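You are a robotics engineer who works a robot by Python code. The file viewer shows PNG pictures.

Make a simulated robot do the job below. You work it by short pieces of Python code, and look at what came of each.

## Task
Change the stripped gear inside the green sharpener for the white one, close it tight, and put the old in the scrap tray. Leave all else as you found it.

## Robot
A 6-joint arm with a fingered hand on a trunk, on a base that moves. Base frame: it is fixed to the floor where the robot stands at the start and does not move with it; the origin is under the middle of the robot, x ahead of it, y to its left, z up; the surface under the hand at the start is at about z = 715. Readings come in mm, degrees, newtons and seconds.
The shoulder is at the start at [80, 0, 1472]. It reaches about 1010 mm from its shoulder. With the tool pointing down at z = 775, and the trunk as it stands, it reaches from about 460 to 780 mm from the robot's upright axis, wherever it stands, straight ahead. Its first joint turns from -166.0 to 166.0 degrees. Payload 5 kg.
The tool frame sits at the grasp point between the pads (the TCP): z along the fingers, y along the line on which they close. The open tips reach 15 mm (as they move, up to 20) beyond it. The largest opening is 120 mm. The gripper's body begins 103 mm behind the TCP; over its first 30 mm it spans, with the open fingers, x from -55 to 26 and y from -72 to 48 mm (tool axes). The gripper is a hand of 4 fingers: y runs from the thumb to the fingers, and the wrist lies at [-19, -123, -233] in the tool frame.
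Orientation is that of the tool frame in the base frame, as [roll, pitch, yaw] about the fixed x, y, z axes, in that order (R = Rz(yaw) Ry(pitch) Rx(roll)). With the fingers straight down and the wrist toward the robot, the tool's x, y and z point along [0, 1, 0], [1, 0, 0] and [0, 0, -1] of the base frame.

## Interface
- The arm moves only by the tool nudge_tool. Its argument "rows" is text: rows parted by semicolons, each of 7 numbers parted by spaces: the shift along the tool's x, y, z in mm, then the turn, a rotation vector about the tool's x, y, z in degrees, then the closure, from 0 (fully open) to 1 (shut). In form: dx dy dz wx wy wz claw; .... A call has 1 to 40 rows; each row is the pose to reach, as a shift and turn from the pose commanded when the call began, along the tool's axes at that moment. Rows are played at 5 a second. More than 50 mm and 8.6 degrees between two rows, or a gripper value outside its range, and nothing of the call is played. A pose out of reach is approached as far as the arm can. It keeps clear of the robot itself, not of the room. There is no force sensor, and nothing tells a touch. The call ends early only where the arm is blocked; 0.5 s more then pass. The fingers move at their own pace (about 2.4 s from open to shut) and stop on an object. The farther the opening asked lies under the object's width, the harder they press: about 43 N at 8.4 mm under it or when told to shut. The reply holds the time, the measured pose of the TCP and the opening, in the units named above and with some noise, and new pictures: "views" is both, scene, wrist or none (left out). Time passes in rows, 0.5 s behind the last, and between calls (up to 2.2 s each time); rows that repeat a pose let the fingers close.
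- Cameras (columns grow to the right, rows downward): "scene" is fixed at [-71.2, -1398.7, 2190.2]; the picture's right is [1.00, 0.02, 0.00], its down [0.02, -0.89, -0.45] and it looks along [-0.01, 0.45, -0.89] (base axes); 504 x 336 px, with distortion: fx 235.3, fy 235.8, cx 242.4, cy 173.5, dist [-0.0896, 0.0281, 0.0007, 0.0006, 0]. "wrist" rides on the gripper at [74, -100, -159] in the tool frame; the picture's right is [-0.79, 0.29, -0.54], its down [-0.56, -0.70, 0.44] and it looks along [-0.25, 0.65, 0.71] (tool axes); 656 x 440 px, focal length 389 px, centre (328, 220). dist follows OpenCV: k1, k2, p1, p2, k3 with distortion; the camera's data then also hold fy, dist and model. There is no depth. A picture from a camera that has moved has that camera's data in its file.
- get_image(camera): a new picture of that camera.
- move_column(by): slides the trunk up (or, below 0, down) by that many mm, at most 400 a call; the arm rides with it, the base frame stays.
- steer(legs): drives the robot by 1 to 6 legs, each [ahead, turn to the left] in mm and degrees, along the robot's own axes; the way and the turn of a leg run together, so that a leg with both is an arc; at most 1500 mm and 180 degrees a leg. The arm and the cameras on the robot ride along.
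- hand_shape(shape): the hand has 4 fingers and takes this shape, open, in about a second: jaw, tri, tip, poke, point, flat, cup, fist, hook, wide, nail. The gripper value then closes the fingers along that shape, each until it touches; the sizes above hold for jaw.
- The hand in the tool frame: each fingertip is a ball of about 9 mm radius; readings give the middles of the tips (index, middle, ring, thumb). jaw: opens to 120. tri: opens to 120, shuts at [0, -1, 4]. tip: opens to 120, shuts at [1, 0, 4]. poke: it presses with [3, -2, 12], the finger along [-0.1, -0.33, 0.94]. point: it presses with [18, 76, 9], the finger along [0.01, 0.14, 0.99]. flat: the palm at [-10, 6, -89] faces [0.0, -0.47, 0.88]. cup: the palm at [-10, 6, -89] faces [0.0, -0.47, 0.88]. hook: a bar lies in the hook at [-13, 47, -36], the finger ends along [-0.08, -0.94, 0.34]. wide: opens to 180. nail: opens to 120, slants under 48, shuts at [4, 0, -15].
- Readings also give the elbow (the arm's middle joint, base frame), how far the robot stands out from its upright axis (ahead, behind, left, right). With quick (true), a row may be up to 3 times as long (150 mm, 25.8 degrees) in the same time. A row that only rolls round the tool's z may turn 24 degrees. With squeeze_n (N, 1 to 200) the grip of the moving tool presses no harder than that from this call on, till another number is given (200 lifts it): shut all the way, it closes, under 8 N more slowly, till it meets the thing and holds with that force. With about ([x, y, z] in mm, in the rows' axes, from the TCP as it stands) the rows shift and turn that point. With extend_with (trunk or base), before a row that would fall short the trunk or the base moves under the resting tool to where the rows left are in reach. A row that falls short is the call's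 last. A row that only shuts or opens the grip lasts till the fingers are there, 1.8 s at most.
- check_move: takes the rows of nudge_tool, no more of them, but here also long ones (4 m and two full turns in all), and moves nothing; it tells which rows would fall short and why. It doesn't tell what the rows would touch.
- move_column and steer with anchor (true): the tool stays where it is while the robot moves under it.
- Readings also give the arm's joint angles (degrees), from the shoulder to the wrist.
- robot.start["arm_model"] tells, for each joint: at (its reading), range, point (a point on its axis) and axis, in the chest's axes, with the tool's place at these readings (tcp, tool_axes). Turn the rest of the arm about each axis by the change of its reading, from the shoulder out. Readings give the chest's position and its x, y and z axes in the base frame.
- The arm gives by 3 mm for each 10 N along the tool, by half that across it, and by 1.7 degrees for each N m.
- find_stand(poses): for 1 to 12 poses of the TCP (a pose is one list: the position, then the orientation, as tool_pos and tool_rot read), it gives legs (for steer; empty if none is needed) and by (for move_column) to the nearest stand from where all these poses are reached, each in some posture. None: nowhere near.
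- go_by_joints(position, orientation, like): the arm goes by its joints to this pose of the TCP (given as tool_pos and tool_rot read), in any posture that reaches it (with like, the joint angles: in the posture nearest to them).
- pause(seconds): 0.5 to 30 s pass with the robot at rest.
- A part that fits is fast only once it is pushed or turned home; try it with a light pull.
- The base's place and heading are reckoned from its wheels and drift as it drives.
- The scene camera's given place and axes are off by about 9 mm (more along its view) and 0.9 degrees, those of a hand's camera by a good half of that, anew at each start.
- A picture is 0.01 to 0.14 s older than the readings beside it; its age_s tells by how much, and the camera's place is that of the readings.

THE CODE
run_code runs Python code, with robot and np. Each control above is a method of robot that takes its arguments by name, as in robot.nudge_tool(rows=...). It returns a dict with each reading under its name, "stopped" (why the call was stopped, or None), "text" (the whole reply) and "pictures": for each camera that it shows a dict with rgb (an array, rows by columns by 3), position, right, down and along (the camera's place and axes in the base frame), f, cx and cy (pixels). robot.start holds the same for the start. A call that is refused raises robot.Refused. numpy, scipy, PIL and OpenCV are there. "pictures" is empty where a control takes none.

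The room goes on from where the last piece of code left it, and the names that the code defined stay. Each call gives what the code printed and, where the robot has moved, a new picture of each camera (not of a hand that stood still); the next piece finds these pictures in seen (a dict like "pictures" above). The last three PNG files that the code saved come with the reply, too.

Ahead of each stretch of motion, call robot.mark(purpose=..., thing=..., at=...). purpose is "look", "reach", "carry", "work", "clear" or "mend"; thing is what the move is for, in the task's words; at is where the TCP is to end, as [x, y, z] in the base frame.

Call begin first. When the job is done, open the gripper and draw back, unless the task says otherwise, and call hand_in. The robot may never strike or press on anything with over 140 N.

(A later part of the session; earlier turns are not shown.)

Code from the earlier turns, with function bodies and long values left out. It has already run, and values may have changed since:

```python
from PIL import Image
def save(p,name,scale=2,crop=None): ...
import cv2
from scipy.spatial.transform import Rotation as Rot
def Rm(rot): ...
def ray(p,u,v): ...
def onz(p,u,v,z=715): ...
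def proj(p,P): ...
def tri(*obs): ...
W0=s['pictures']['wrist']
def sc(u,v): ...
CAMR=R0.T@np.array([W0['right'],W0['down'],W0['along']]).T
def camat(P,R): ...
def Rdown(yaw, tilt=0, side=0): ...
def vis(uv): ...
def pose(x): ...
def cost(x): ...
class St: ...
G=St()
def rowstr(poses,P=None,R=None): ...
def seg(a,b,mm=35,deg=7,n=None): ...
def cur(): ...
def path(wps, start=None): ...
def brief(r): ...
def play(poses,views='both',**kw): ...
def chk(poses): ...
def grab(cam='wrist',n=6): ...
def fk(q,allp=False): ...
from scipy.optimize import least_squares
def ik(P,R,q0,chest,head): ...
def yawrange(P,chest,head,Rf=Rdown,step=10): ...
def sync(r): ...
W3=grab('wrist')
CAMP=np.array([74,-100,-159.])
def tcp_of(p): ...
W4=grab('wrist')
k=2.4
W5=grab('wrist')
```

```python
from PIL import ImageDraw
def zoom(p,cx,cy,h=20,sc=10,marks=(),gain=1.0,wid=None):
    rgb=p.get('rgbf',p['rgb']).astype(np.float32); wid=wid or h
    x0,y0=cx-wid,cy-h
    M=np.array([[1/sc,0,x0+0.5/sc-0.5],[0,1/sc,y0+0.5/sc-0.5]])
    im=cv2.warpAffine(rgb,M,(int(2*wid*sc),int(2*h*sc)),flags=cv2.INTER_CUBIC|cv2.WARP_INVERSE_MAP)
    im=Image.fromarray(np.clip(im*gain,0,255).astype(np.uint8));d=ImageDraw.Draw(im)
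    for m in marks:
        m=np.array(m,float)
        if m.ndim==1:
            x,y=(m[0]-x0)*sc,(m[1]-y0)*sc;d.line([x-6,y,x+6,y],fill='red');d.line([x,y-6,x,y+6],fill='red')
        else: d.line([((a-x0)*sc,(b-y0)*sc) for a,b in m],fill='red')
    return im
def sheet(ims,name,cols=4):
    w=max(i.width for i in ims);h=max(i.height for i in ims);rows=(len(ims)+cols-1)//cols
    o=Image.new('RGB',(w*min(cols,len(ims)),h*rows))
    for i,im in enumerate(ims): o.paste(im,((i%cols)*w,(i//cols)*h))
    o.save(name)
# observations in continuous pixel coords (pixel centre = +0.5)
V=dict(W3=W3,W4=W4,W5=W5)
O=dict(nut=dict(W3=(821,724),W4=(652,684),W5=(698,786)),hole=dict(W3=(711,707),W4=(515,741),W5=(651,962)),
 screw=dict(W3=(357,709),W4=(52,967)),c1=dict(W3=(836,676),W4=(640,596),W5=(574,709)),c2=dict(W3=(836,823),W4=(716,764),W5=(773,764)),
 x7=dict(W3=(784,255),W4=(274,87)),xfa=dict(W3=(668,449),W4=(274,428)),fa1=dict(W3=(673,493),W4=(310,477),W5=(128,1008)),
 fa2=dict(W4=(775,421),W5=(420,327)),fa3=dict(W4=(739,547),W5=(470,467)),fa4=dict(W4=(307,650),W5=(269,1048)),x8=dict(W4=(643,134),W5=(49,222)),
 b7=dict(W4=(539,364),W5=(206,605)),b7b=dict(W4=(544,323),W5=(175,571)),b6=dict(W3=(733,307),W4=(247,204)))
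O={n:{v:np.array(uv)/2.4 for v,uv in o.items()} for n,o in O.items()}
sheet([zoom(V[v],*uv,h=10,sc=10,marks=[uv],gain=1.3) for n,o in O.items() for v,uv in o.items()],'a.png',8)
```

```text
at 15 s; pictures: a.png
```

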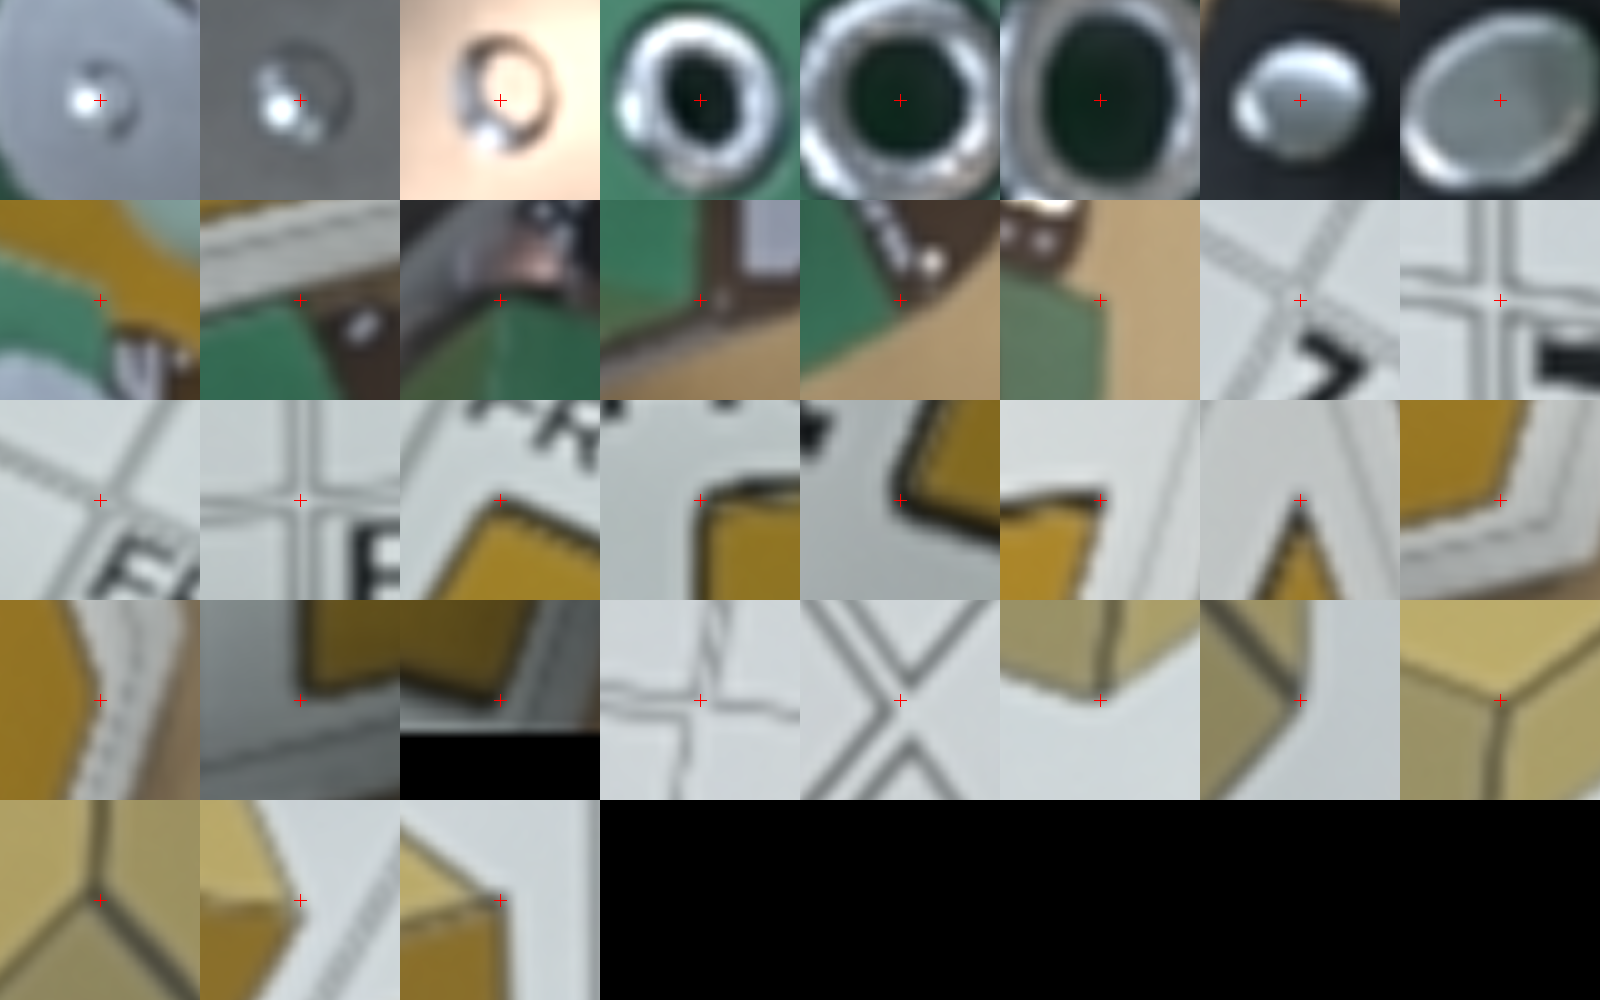

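```python
for n,v,d in [('c1','W4',(0,.4)),('c2','W4',(0,1)),('c2','W5',(.4,.4)),('x7','W3',(-.5,-.4)),('x7','W4',(-.8,-.3)),('xfa','W3',(.5,.3)),('xfa','W4',(.3,.5)),('x8','W4',(.3,.8)),('x8','W5',(.8,.8)),('b6','W3',(0,1.2)),('b7b','W5',(-.3,-.8)),('hole','W5',(.4,0)),('hole','W4',(.2,0))]:
    O[n][v]=O[n][v]+d
MX=np.zeros(6)
def ccam(p,mx=None,dx=None):
    mx=MX if mx is None else mx
    P,R=tcp_of(p)
    if dx is not None: P=P+dx[:3];R=Rot.from_rotvec(dx[3:],degrees=True).as_matrix()@R
    A=R@Rot.from_rotvec(mx[3:6],degrees=True).as_matrix()@CAMR
    q=dict(p);q.update(position=P+R@(CAMP+mx[:3]),right=A[:,0],down=A[:,1],along=A[:,2]);return q
u_,_,vt_=np.linalg.svd(CAMR);CAMR=u_@vt_
def BA(O,V,extra=None,sp=0.3,sr=0.05,verbose=True):
    names=list(O);vs=list(V)
    X0=np.array([tri(*[(ccam(V[v]),*uv) for v,uv in O[n].items()])[0] for n in names])
    def f(x):
        mx=x[:6];dx=x[6:6+6*len(vs)].reshape(-1,6);X=x[6+6*len(vs):].reshape(-1,3)
        C={v:ccam(V[v],mx,dx[i]) for i,v in enumerate(vs)}
        res=[(proj(C[v],X[i])-uv)/0.5 for i,n in enumerate(names) for v,uv in O[n].items()]
        res+=[mx[:3]/3,mx[3:]/0.35,(dx[:,:3]/sp).ravel(),(dx[:,3:]/sr).ravel()]
        if extra: res.append(extra(mx,dict(zip(names,X)),C))
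        return np.concatenate(res)
    r=least_squares(f,np.r_[MX,np.zeros(6*len(vs)),X0.ravel()],loss='soft_l1',f_scale=2)
    sd=np.sqrt(np.diag(np.linalg.inv(r.jac.T@r.jac)))
    X=dict(zip(names,r.x[6+6*len(vs):].reshape(-1,3)));SD=dict(zip(names,sd[6+6*len(vs):].reshape(-1,3)))
    if verbose:
        print('mount',r.x[:6],'sd',sd[:6],'cost',r.cost,len(r.fun));print(dict(zip(vs,r.x[6:6+6*len(vs)].reshape(-1,6))))
        for n in names: print(n,X[n],SD[n])
    return r.x[:6],X,r
mx,X,r_=BA(O,V)
def toolcam(mx):
    A=Rot.from_rotvec(mx[3:6],degrees=True).as_matrix()@CAMR
    return dict(position=CAMP+mx[:3],right=A[:,0],down=A[:,1],along=A[:,2],f=389.2,cx=328.,cy=220.)
def ballc(c,X,r=9):
    d=np.array(X)-c['position'];L=np.linalg.norm(d);d/=L;a=np.cross(d,[1,0,0]);a/=np.linalg.norm(a);b=np.cross(d,a)
    return np.array([proj(c,np.array(X)+r*(np.cos(t)*a+np.sin(t)*b)) for t in np.linspace(0,2*np.pi,40)])
ft=np.array(G.last['fingertips'])
sheet([zoom(W5,335,315,h=90,wid=60,sc=6,marks=[ballc(toolcam(m),ft[i]) for i in (0,1,3)]) for m in (np.zeros(6),mx)],'a.png')
```

```text
mount [ 6.55  0.05  0.04 -0.04  0.   -0.16] sd [1.52 1.44 3.   0.16 0.19 0.31] cost 9.985822188757293 94
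{'W3': array([ 0.02, -0.03,  0.  ,  0.  , -0.  , -0.  ]), 'W4': array([-0.04,  0.1 , -0.08, -0.01,  0.  ,  0.  ]), 'W5': array([ 0.02, -0.07,  0.07,  0.  , -0.  ,  0.  ])}
nut [594.37  11.94 815.58] [0.64 0.56 3.63]
hole [584.21  47.65 802.63] [0.64 0.66 3.69]
screw [556.43 143.21 714.62] [1.17 1.37 4.58]
c1 [626.71   4.18 801.27] [0.87 0.69 3.74]
c2 [571.89 -11.19 803.26] [0.52 0.55 3.7 ]
x7 [722.99 114.06 869.84] [5.01 1.56 5.25]
xfa [677.14 103.33 795.51] [2.62 1.33 4.97]
fa1 [670.77  92.26 782.16] [1.33 1.2  3.89]
fa2 [718.94 -86.47 779.16] [1.84 1.83 4.18]
fa3 [686.29 -93.01 724.13] [1.55 1.79 4.65]
fa4 [639.25  83.88 724.14] [1.09 1.07 4.3 ]
x8 [745.92  16.32 872.3 ] [2.08 1.32 3.52]
b7 [704.14  30.15 808.99] [1.57 1.08 3.82]
b7b [710.19  32.43 822.06] [1.64 1.11 3.75]
b6 [706.51 116.39 847.76] [3.86 1.49 5.03]
at 15 s; pictures: a.png
```

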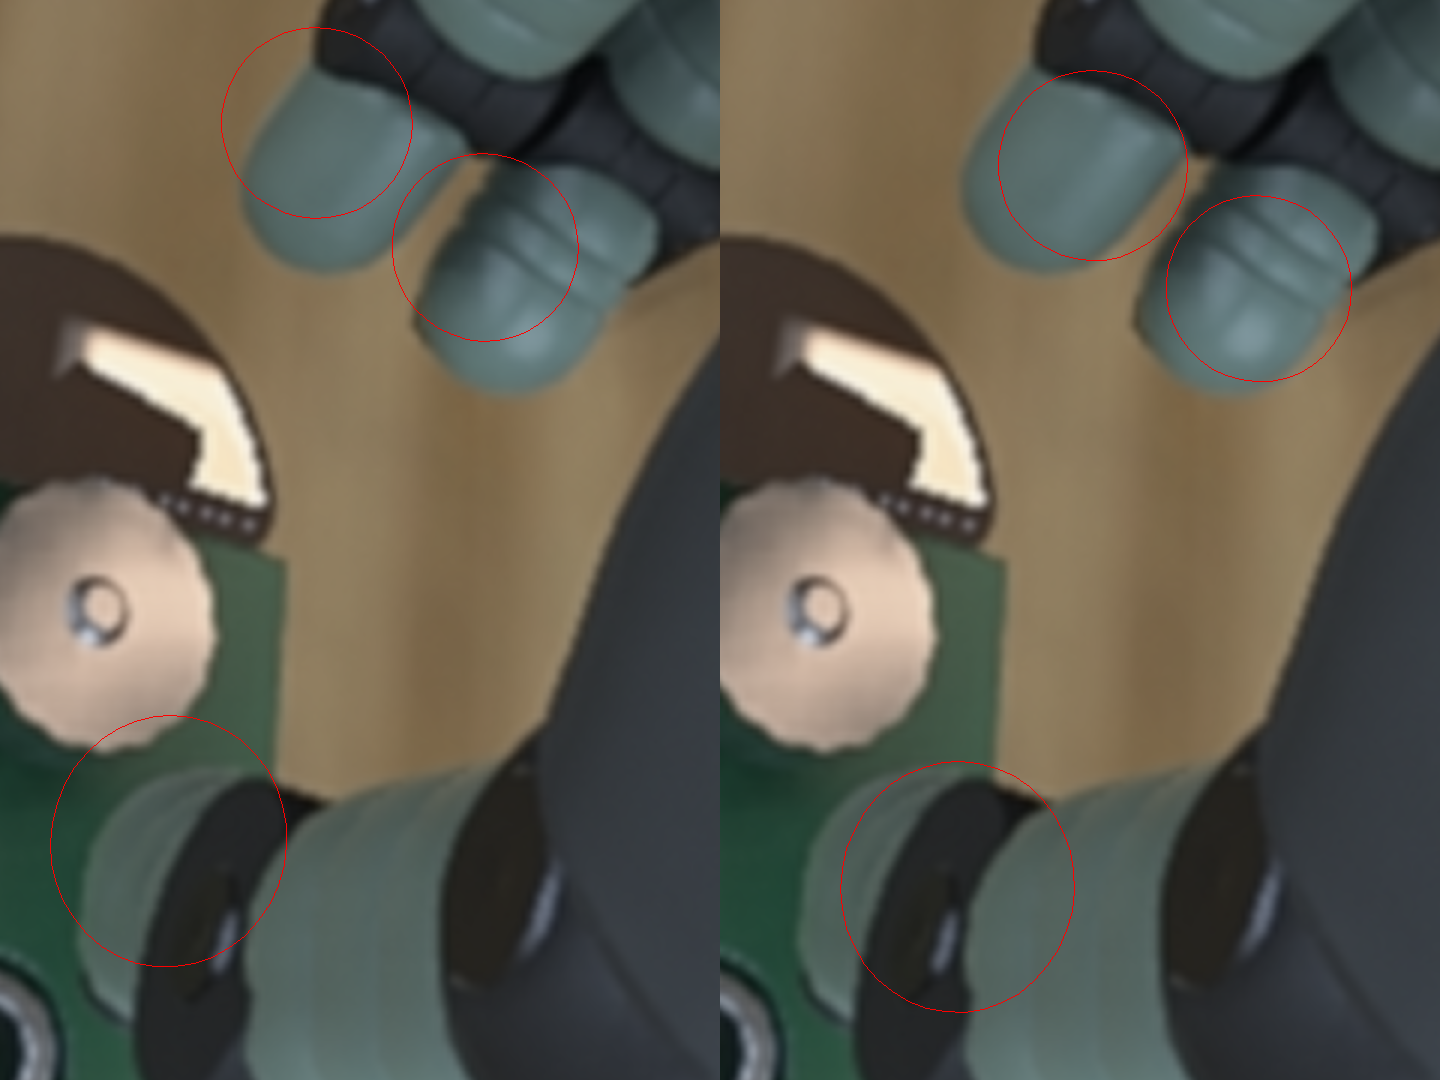

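```python
def extra(mx,X,C): return np.array([(mx[2]+3)/0.5])
MX,X,r_=BA(O,V,extra,verbose=False);print(MX,{n:X[n] for n in ('nut','hole','c1','c2','screw')})
def circ(c,C,r,n=60,R=np.eye(3)): return np.array([proj(c,np.array(C)+R@np.array([r*np.cos(t),r*np.sin(t),0])) for t in np.linspace(0,2*np.pi,n)])
ims=[]
for v in V:
    c=ccam(V[v]);N=X['nut']
    ims.append(zoom(V[v],*O['nut'][v],h=30,sc=9,gain=1.4,marks=[circ(c,N-[0,0,.6],12),circ(c,N-[0,0,12.6],12)]))
sheet(ims,'a.png')
```

```text
[ 6.57  0.04 -2.93 -0.04  0.   -0.16] {'nut': array([594.37,  11.96, 818.53]), 'hole': array([584.2 ,  47.67, 805.58]), 'c1': array([626.71,   4.2 , 804.22]), 'c2': array([571.88, -11.18, 806.21]), 'screw': array([556.42, 143.23, 717.56])}
at 15 s; pictures: a.png
```

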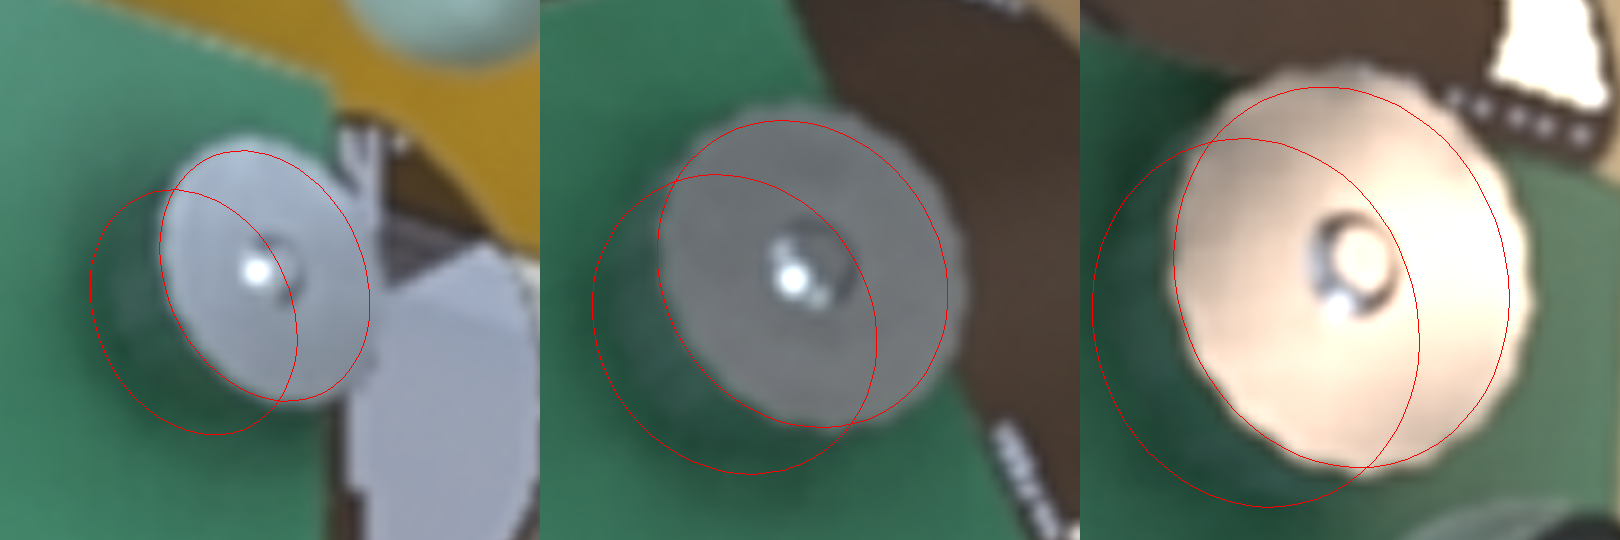

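```python
def resync(dP,dR):
    G.P=G.P+np.array(dP);G.R=Rot.from_rotvec(dR,degrees=True).as_matrix()@G.R
resync([-0.9,-2.0,-0.9],[-0.3,-0.28,0.12])
NUT=np.array([594.4,12.0])
def at(xy,z,yaw,off=(0,1.4)):
    R=Rdown(yaw);return np.array([xy[0],xy[1],z])-R@np.array([off[0],off[1],0]),R
def look(name=None,n=4,show=True):
    p=grab('wrist',n);P,R=tcp_of(p)
    print('true tcp',P,'dP',P-G.P,'dR',Rot.from_matrix(R@G.R.T).as_rotvec(degrees=True))
    p['ft']=np.array(G.last['fingertips']);p['cmd']=cur()
    if name: G.pics[name]=p
    return p
stroke=[(*at(NUT,820,y),1.0) for y in np.arange(-90,111,10)]
chk(stroke)
robot.mark(purpose='reach',thing="green sharpener's nut",at=[594,13,820])
ps=path([(*at(NUT,835,-90),0.64,12),(*at(NUT,820,-90),0.66,6)])
ps+=[(*at(NUT,820,-90),1.0)]
r=play(ps,views=None,squeeze_n=40)
p=look('g1')
zoom(p,335,300,h=75,sc=7,gain=1.2).save('a.png')
```

```text
would fall short: row 20, 21 (row 20: joint 5 at its end (1 is at the shoulder); short by 1.0 mm and 114.0 degrees; another posture of the arm reaches the last pose; with extend_with the robot looks for a place from which the rows are in reach)
fingertips at the last pose, as now bent (base frame): [[574.0, 38.0, 816.0], [594.0, 46.0, 815.0], [629.0, 14.0, 886.0], [607.0, -21.0, 816.0]]
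{'time_s': 18.0, 'tool_pos': [595.7, 11.3, 823.7], 'tool_rot': [179.8, -0.2, 0.0], 'opening': 14.5, 'joint angles': [80.9, 11.5, 0.0, 92.4, -35.2, -90.8, 67.6], 'fingertips': [[11.9, 15.4, 6.3], [-11.6, 14.5, 4.7], [-33.4, -8.0, -64.6], [-0.3, -21.1, 4.5]], 'stopped': None}
  err [ 1.3 -2.1  3.7] [-0.2 -0.2 -0. ]
true tcp [593.71  11.17 825.5 ] dP [-0.69 -2.23  5.5 ] dR [-0.29 -0.15 -0.13]
at 18 s; pictures: scene, wrist, a.png
```

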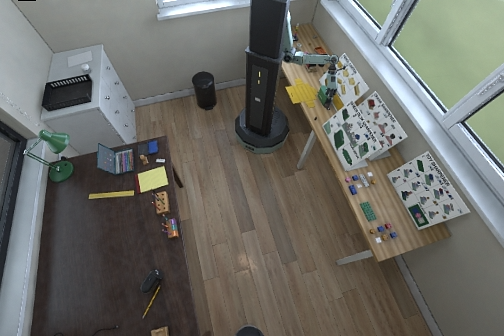

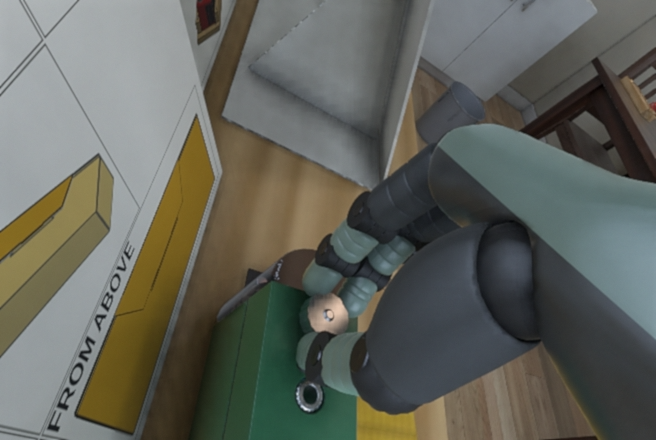

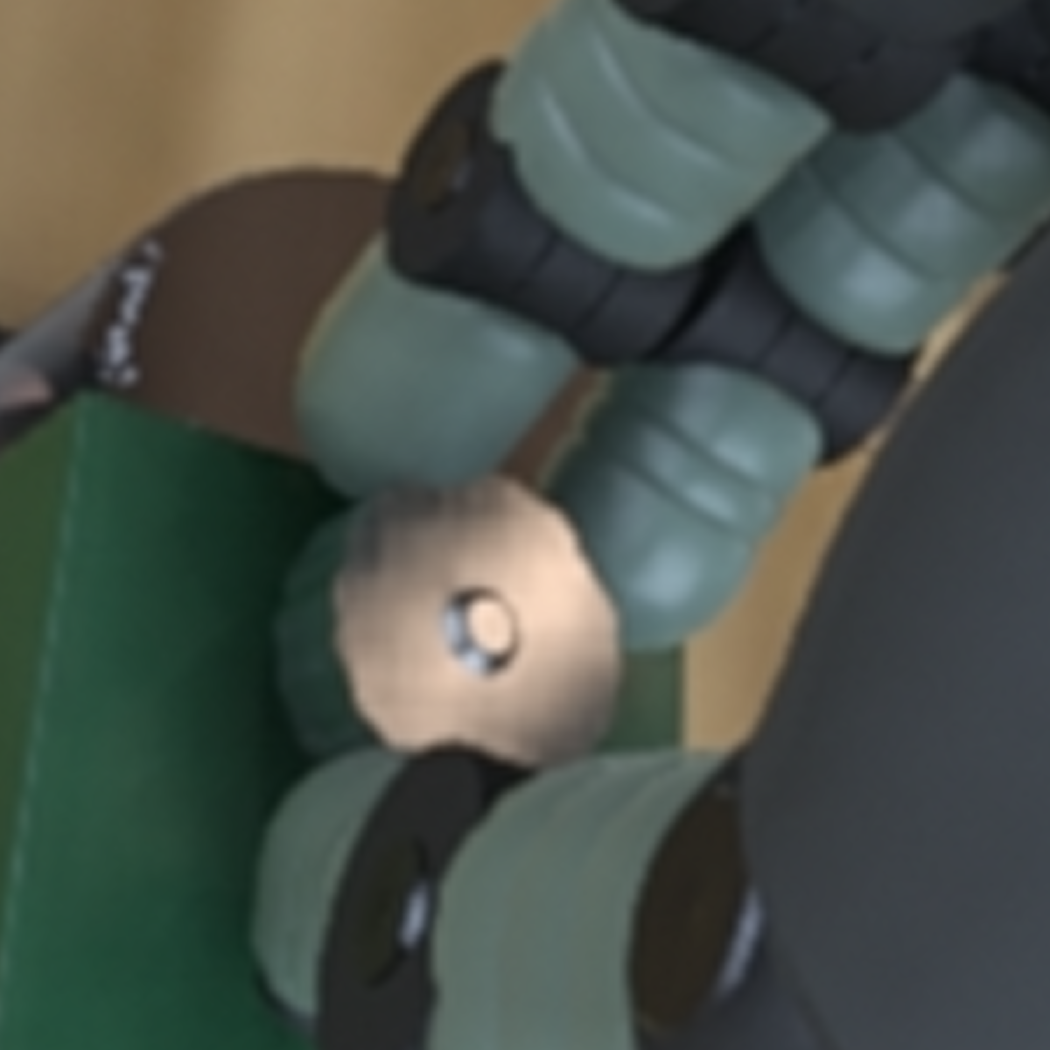

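```python
robot.mark(purpose='work',thing="green sharpener's nut (unscrew)",at=[594,14,822])
OFF=(0,-2.0)
ys=[-86,-78,-68,-56,-44,-32,-20,-8,4,16,28,40,52,64,76,86,90]
r=play([(*at(NUT,820,y,OFF),1.0) for y in ys],views=None)
p=look('g2')
zoom(p,335,300,h=75,sc=7,gain=1.2).save('a.png')
```

```text
{'time_s': 21.9, 'tool_pos': [595.9, 19.3, 824.8], 'tool_rot': [179.3, -0.1, -179.8], 'opening': 0.0, 'joint angles': [101.8, 36.1, 0.0, 53.3, 30.8, -112.1, -122.8], 'fingertips': [[11.4, 4.1, 3.4], [-10.5, 9.2, 5.2], [-32.7, -4.4, -77.0], [-12.6, 6.2, -5.2]], 'stopped': None}
  err [1.5 5.3 4.8] [0.7 0.1 0.2]
true tcp [593.58  19.4  823.56] dP [-0.82  5.4   3.56] dR [0.6  0.23 0.27]
at 22 s; pictures: scene, wrist, a.png
```

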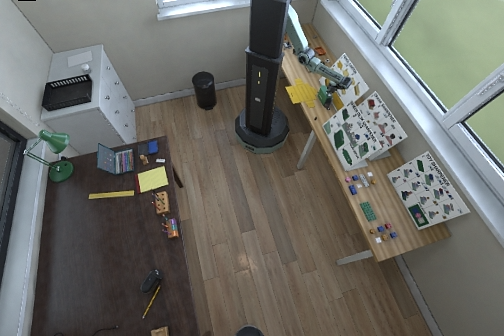

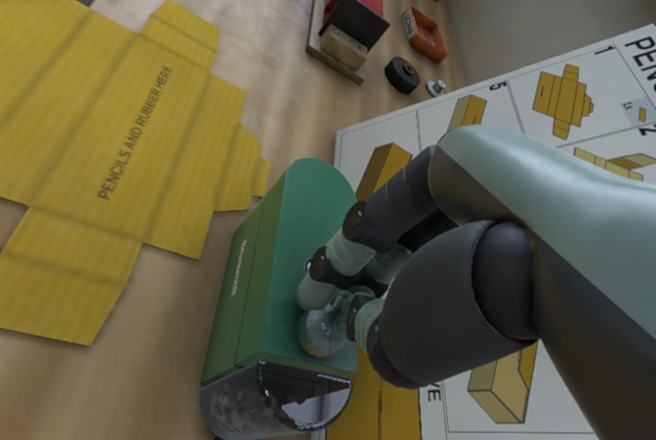

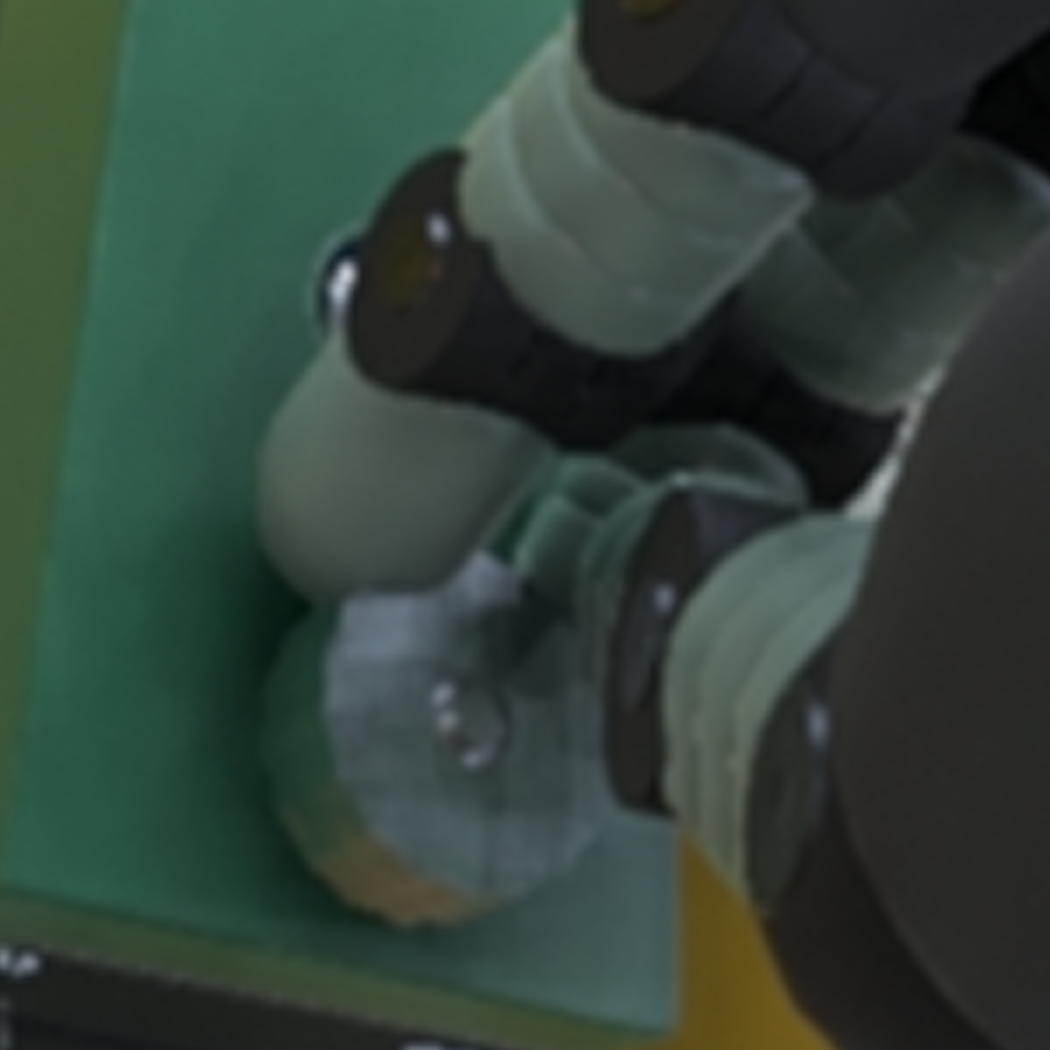

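```python
ims=[]
for nm in ('g1','g2'):
    p=G.pics[nm]
    for mz in (0,-3,-7):
        m=MX.copy();m[2]=mz;c=ccam(p,m);N=np.array([*NUT,818.6-3-mz])
        ims.append(zoom(p,330,310,h=55,wid=50,sc=5.4,gain=1.3,marks=[ballc(toolcam(m),p['ft'][i]) for i in (0,1,3)]+[circ(c,N,13),circ(c,N-[0,0,12],13)]))
sheet(ims,'a.png',3)
save(G.pics['g2'],'b.png',2.4)
```

```text
at 22 s; pictures: a.png, b.png
```

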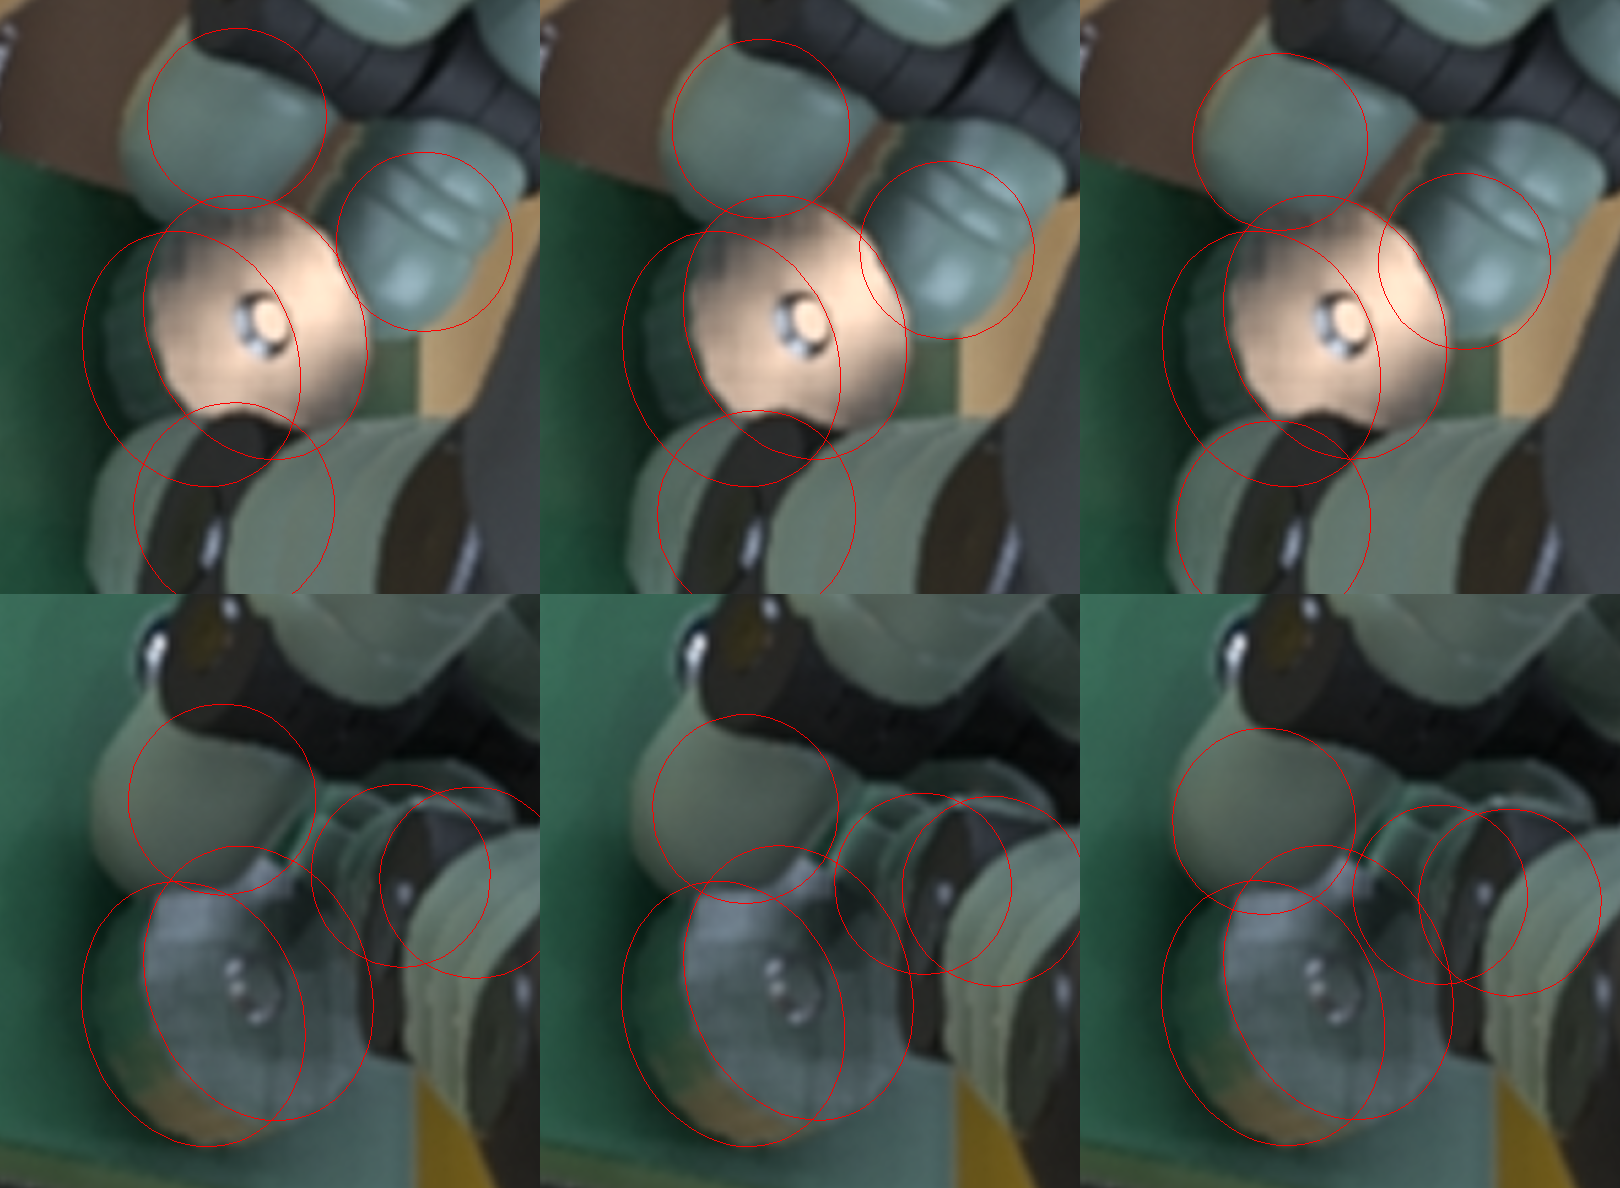

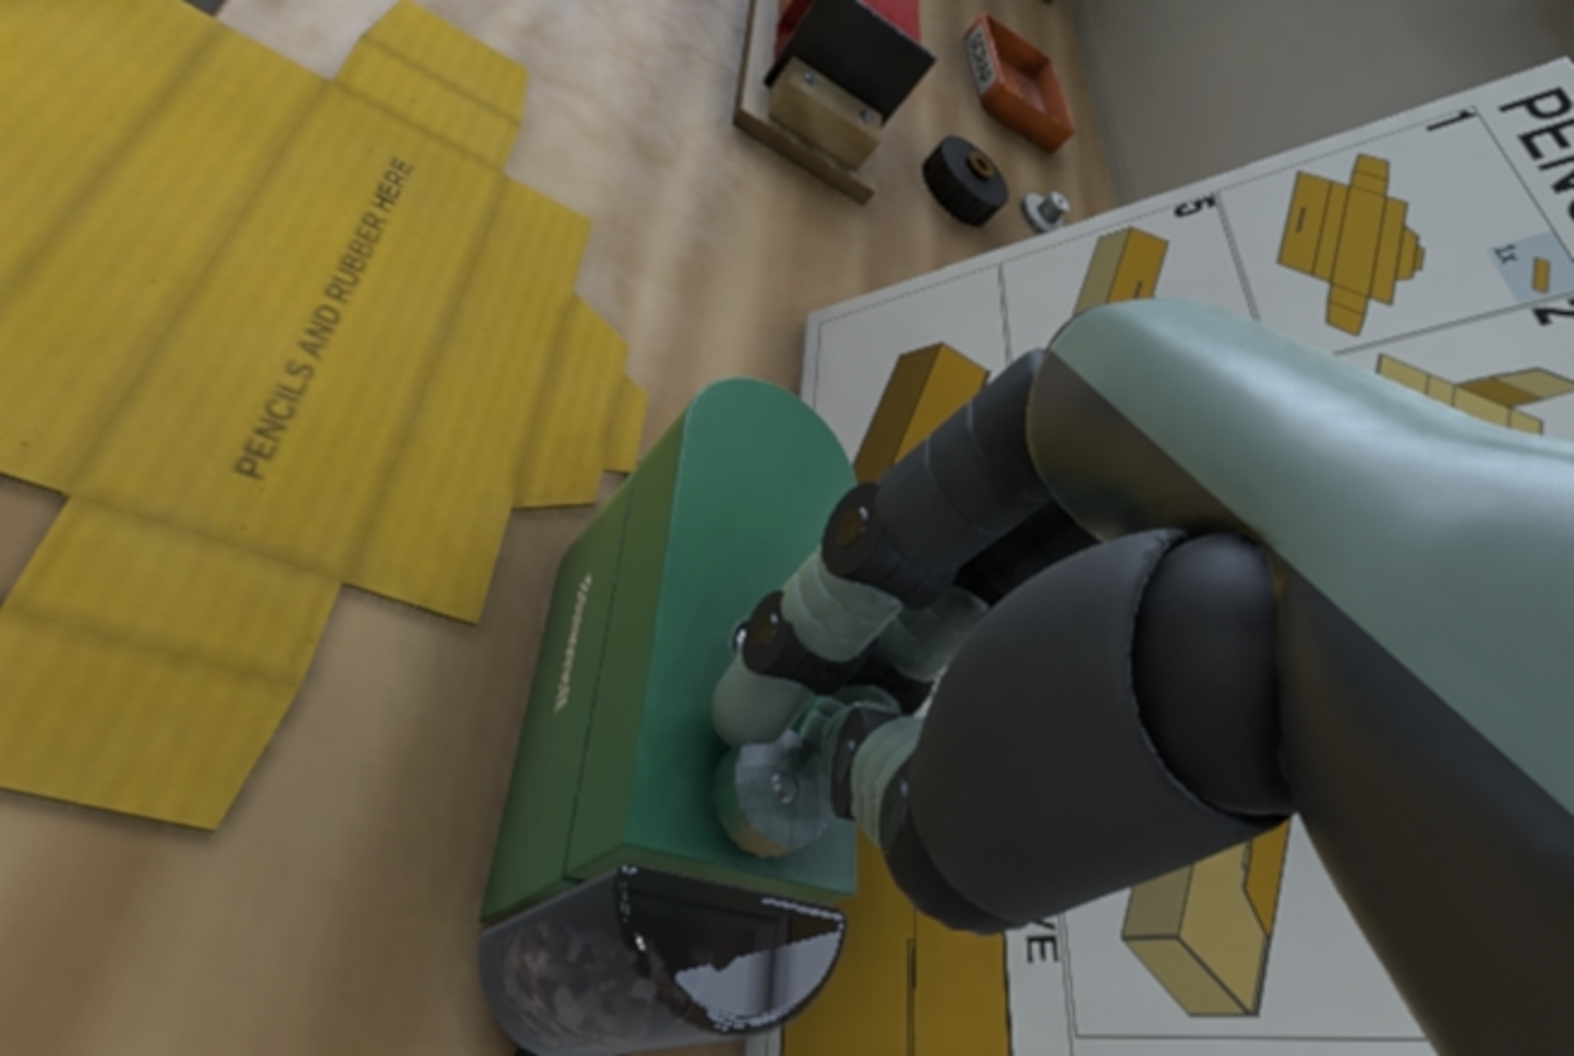

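```python
robot.mark(purpose='mend',thing="green sharpener's nut (new grip after the slip)",at=[594,10,823])
ps=path([(*at(NUT,826,90,OFF),0.85,50),(*at(NUT,836,90,OFF),0.66,50)])
ps+=[(*at(NUT,840,90,OFF),0.62)]
ps+=[(*at(NUT,z,y,OFF),0.62) for y,z in zip(np.linspace(72,-90,10),[840]*7+[838,836,832])]
ps+=[(*at(NUT,z,-90,OFF),0.64) for z in (827,823,822)]
r=play(ps,views=None,squeeze_n=25)
p=look('g3')
MX[2]=-6.5
c=ccam(p);N=np.array([*NUT,822.1])
sheet([zoom(q,330,310,h=55,wid=50,sc=8,gain=1.2,marks=[ballc(toolcam(MX),q['ft'][i]) for i in (0,1,3)]+[circ(ccam(q),N,13)]) for q in (G.pics['g1'],p)],'a.png')
```

```text
Traceback (most recent call last):
  File "code23", line 7, in <module>
    r=play(ps,views=None,squeeze_n=25)
  File "code5", line 30, in play
    r=robot.nudge_tool(rows=rowstr(poses),views=views,**kw) if views else robot.nudge_tool(rows=rowstr(poses),**kw)
                                                                          ~~~~~~~~~~~~~~~~^^^^^^^^^^^^^^^^^^^^^^^^^
Refused: row 11 steps farther than a row can; nothing moved
at 22 s; pictures: scene, wrist
```

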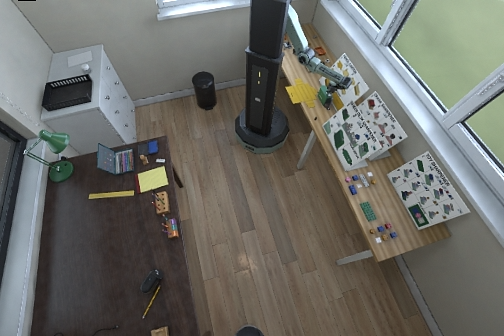

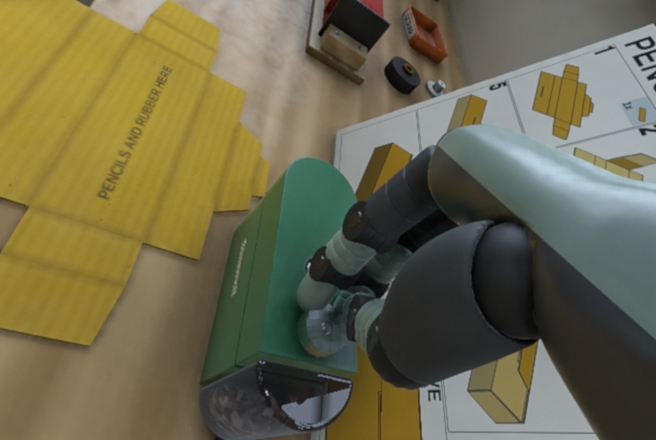

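```python
ps=[(*at(NUT,826,90,OFF),0.8),(*at(NUT,833,90,OFF),0.66),(*at(NUT,839,90,OFF),0.62)]
ps+=[(*at(NUT,839,y,OFF),0.62) for y in np.linspace(72,-90,10)]
ps+=[(*at(NUT,z,-90,OFF),0.63) for z in (833,827,823,822)]
r=play(ps,views=None,squeeze_n=25)
p=look('g3')
MX[2]=-6.5
c=ccam(p);N=np.array([*NUT,822.1])
sheet([zoom(q,330,310,h=55,wid=50,sc=8,gain=1.2,marks=[ballc(toolcam(MX),q['ft'][i]) for i in (0,1,3)]+[circ(ccam(q),N,13)]) for q in (G.pics['g1'],p)],'a.png')
```

```text
{'time_s': 26.1, 'tool_pos': [595.7, 11.1, 823.3], 'tool_rot': [-179.9, 0.3, -0.3], 'opening': 44.7, 'joint angles': [81.1, 11.9, 0.0, 92.0, -34.9, -91.1, 67.5], 'fingertips': [[11.1, 31.4, 5.4], [-10.9, 31.3, 5.0], [-32.7, -8.1, -65.2], [-0.4, -31.7, 2.5]], 'stopped': None}
  err [1.3 1.1 1.3] [ 0.1  0.3 -0.3]
true tcp [594.77   9.42 823.46] dP [ 0.37 -0.58  1.46] dR [ 0.01  0.13 -0.15]
at 26 s; pictures: scene, wrist, a.png
```

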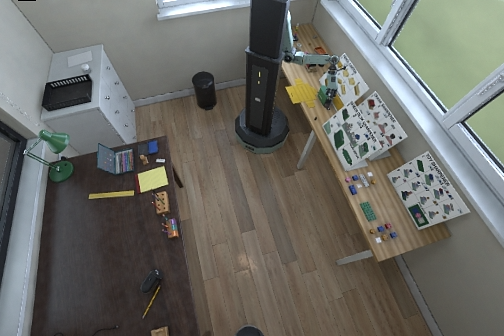

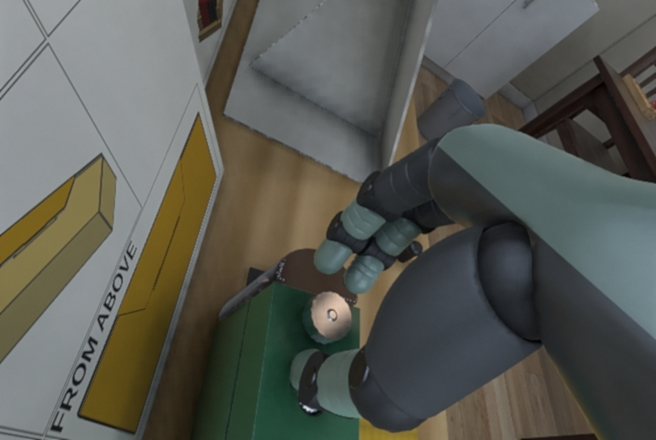

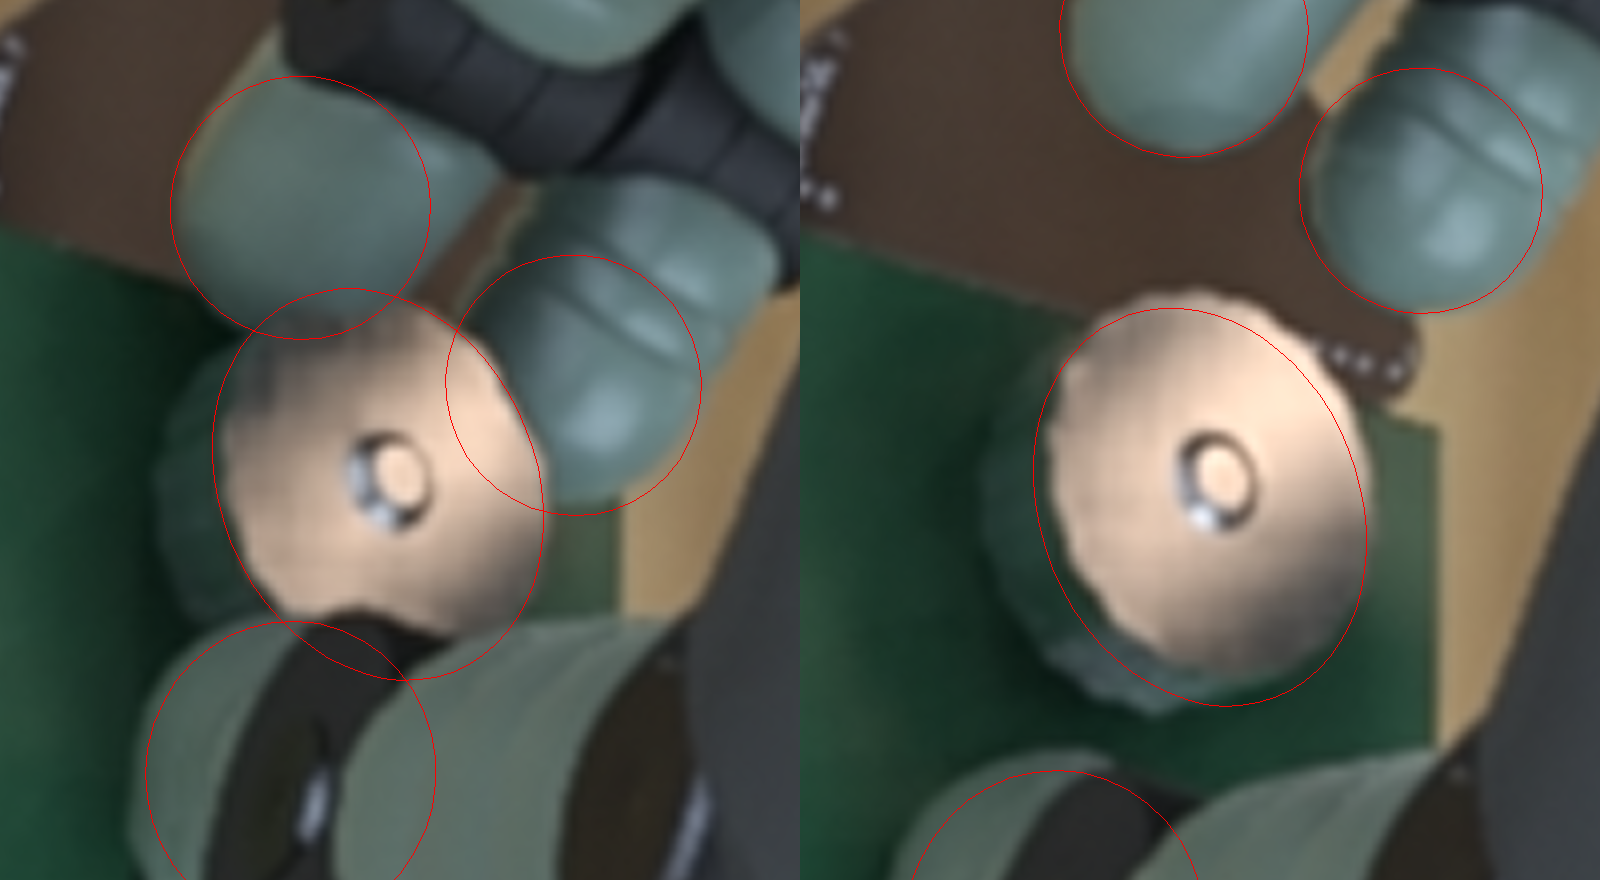

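```python
def extra(mx,X,C): return np.array([(mx[2]+6.5)/0.3])
MX,X,r_=BA(O,V,extra,verbose=False);print(MX,{n:X[n] for n in ('nut','hole','c1','c2','screw')})
ims=[]
for nm in ('g1','g3'):
    q=G.pics[nm];c=ccam(q)
    for n in ('c1','c2','fa1','fa2','fa3','b7','b7b','nut'):
        uv=proj(c,X[n]);ims.append(zoom(q,*uv,h=10,sc=10,marks=[uv],gain=1.3))
sheet(ims,'a.png',8)
```

```text
[ 6.59  0.03 -6.46 -0.04  0.   -0.16] {'nut': array([594.36,  11.99, 822.04]), 'hole': array([584.2 ,  47.69, 809.09]), 'c1': array([626.71,   4.23, 807.74]), 'c2': array([571.88, -11.16, 809.73]), 'screw': array([556.41, 143.26, 721.05])}
at 26 s; pictures: a.png
```

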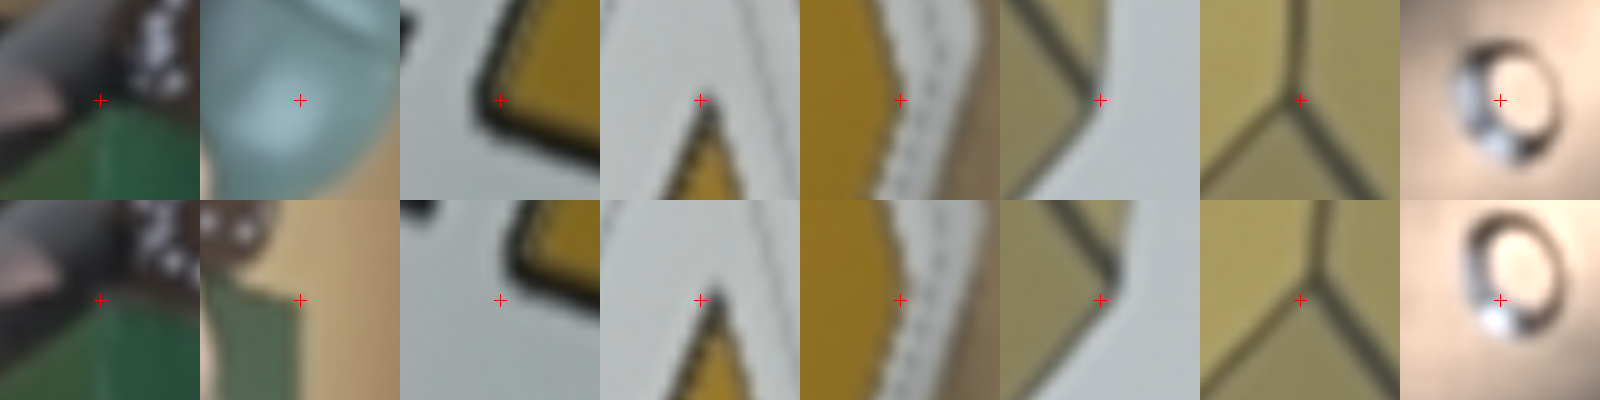

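```python
def topview(p,C,h,sc=20,z=None,ang=0,c=None):
    c=c or ccam(p);rgb=p.get('rgbf',p['rgb']).astype(np.float32)
    g=(np.arange(int(2*h*sc))+.5)/sc-h
    a=np.radians(ang);e1=np.array([np.cos(a),np.sin(a),0]);e2=np.array([-np.sin(a),np.cos(a),0])
    Q=np.array(C,float)+(-g[:,None,None])*e1+(-g[None,:,None])*e2-c['position']   # up = e1, left = e2
    zz=Q@c['along'];u=c['cx']+c['f']*(Q@c['right'])/zz-.5;v=c['cy']+c['f']*(Q@c['down'])/zz-.5
    return cv2.remap(rgb,u.astype(np.float32),v.astype(np.float32),cv2.INTER_CUBIC)
def pim(a,g=1.): return Image.fromarray(np.clip(a*g,0,255).astype(np.uint8))
sheet([pim(topview(q,[*NUT,821.5],18,14),1.2) for q in (W4,W5,G.pics['g1'],G.pics['g2'],G.pics['g3'])],'a.png',3)
```

```text
at 26 s; pictures: a.png
```

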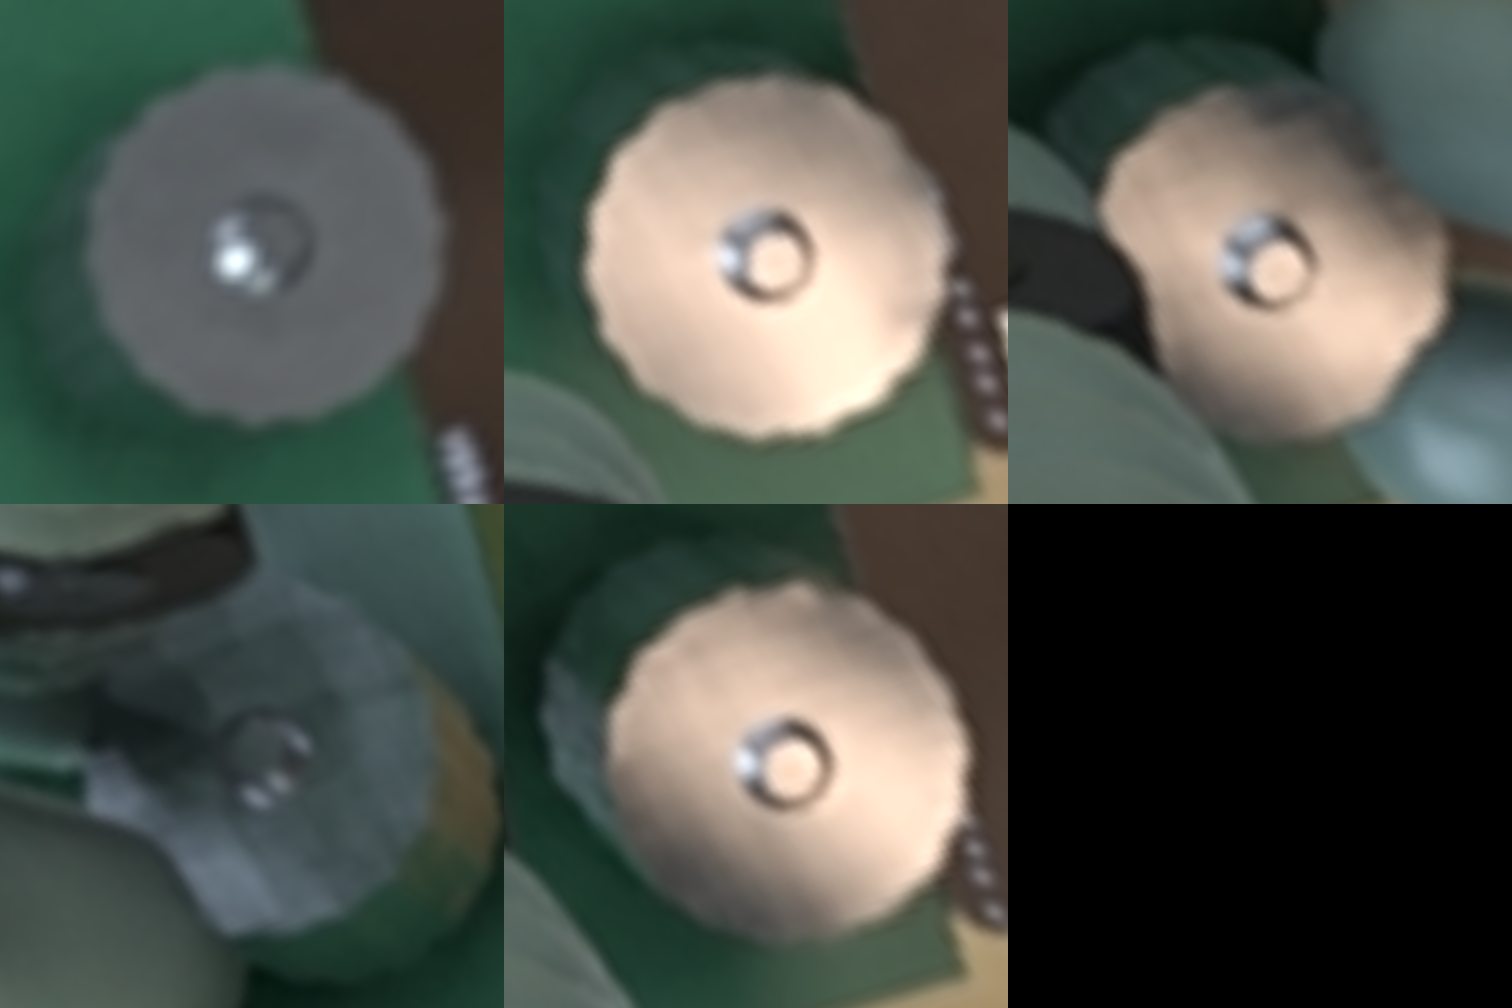

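```python
ps=[(*at(NUT,823,-90,OFF),0.70),(*at(NUT,823,-90,OFF),1.0)]
r=play(ps,views=None,squeeze_n=22)
p=look('g4')
def grip_view(q,N=None,h=55,sc=8,gain=1.2):
    return zoom(q,330,310,h=h,wid=50,sc=sc,gain=gain,marks=[ballc(toolcam(MX),q['ft'][i]) for i in (0,1,3)])
sheet([grip_view(q) for q in (G.pics['g1'],p)],'a.png')
```

```text
{'time_s': 27.9, 'tool_pos': [594.9, 13.2, 823.2], 'tool_rot': [-179.6, 0.4, -0.1], 'opening': 23.5, 'joint angles': [81.1, 11.8, 0.0, 92.1, -34.6, -91.2, 67.3], 'fingertips': [[11.5, 17.9, 2.5], [-11.9, 15.9, 2.1], [-33.4, -7.2, -75.3], [0.1, -18.3, 1.8]], 'stopped': None}
  err [0.5 3.2 0.2] [ 0.4  0.4 -0.1]
true tcp [594.09  11.51 822.55] dP [-0.31  1.51 -0.45] dR [ 0.31  0.3  -0.05]
at 28 s; pictures: scene, wrist, a.png
```

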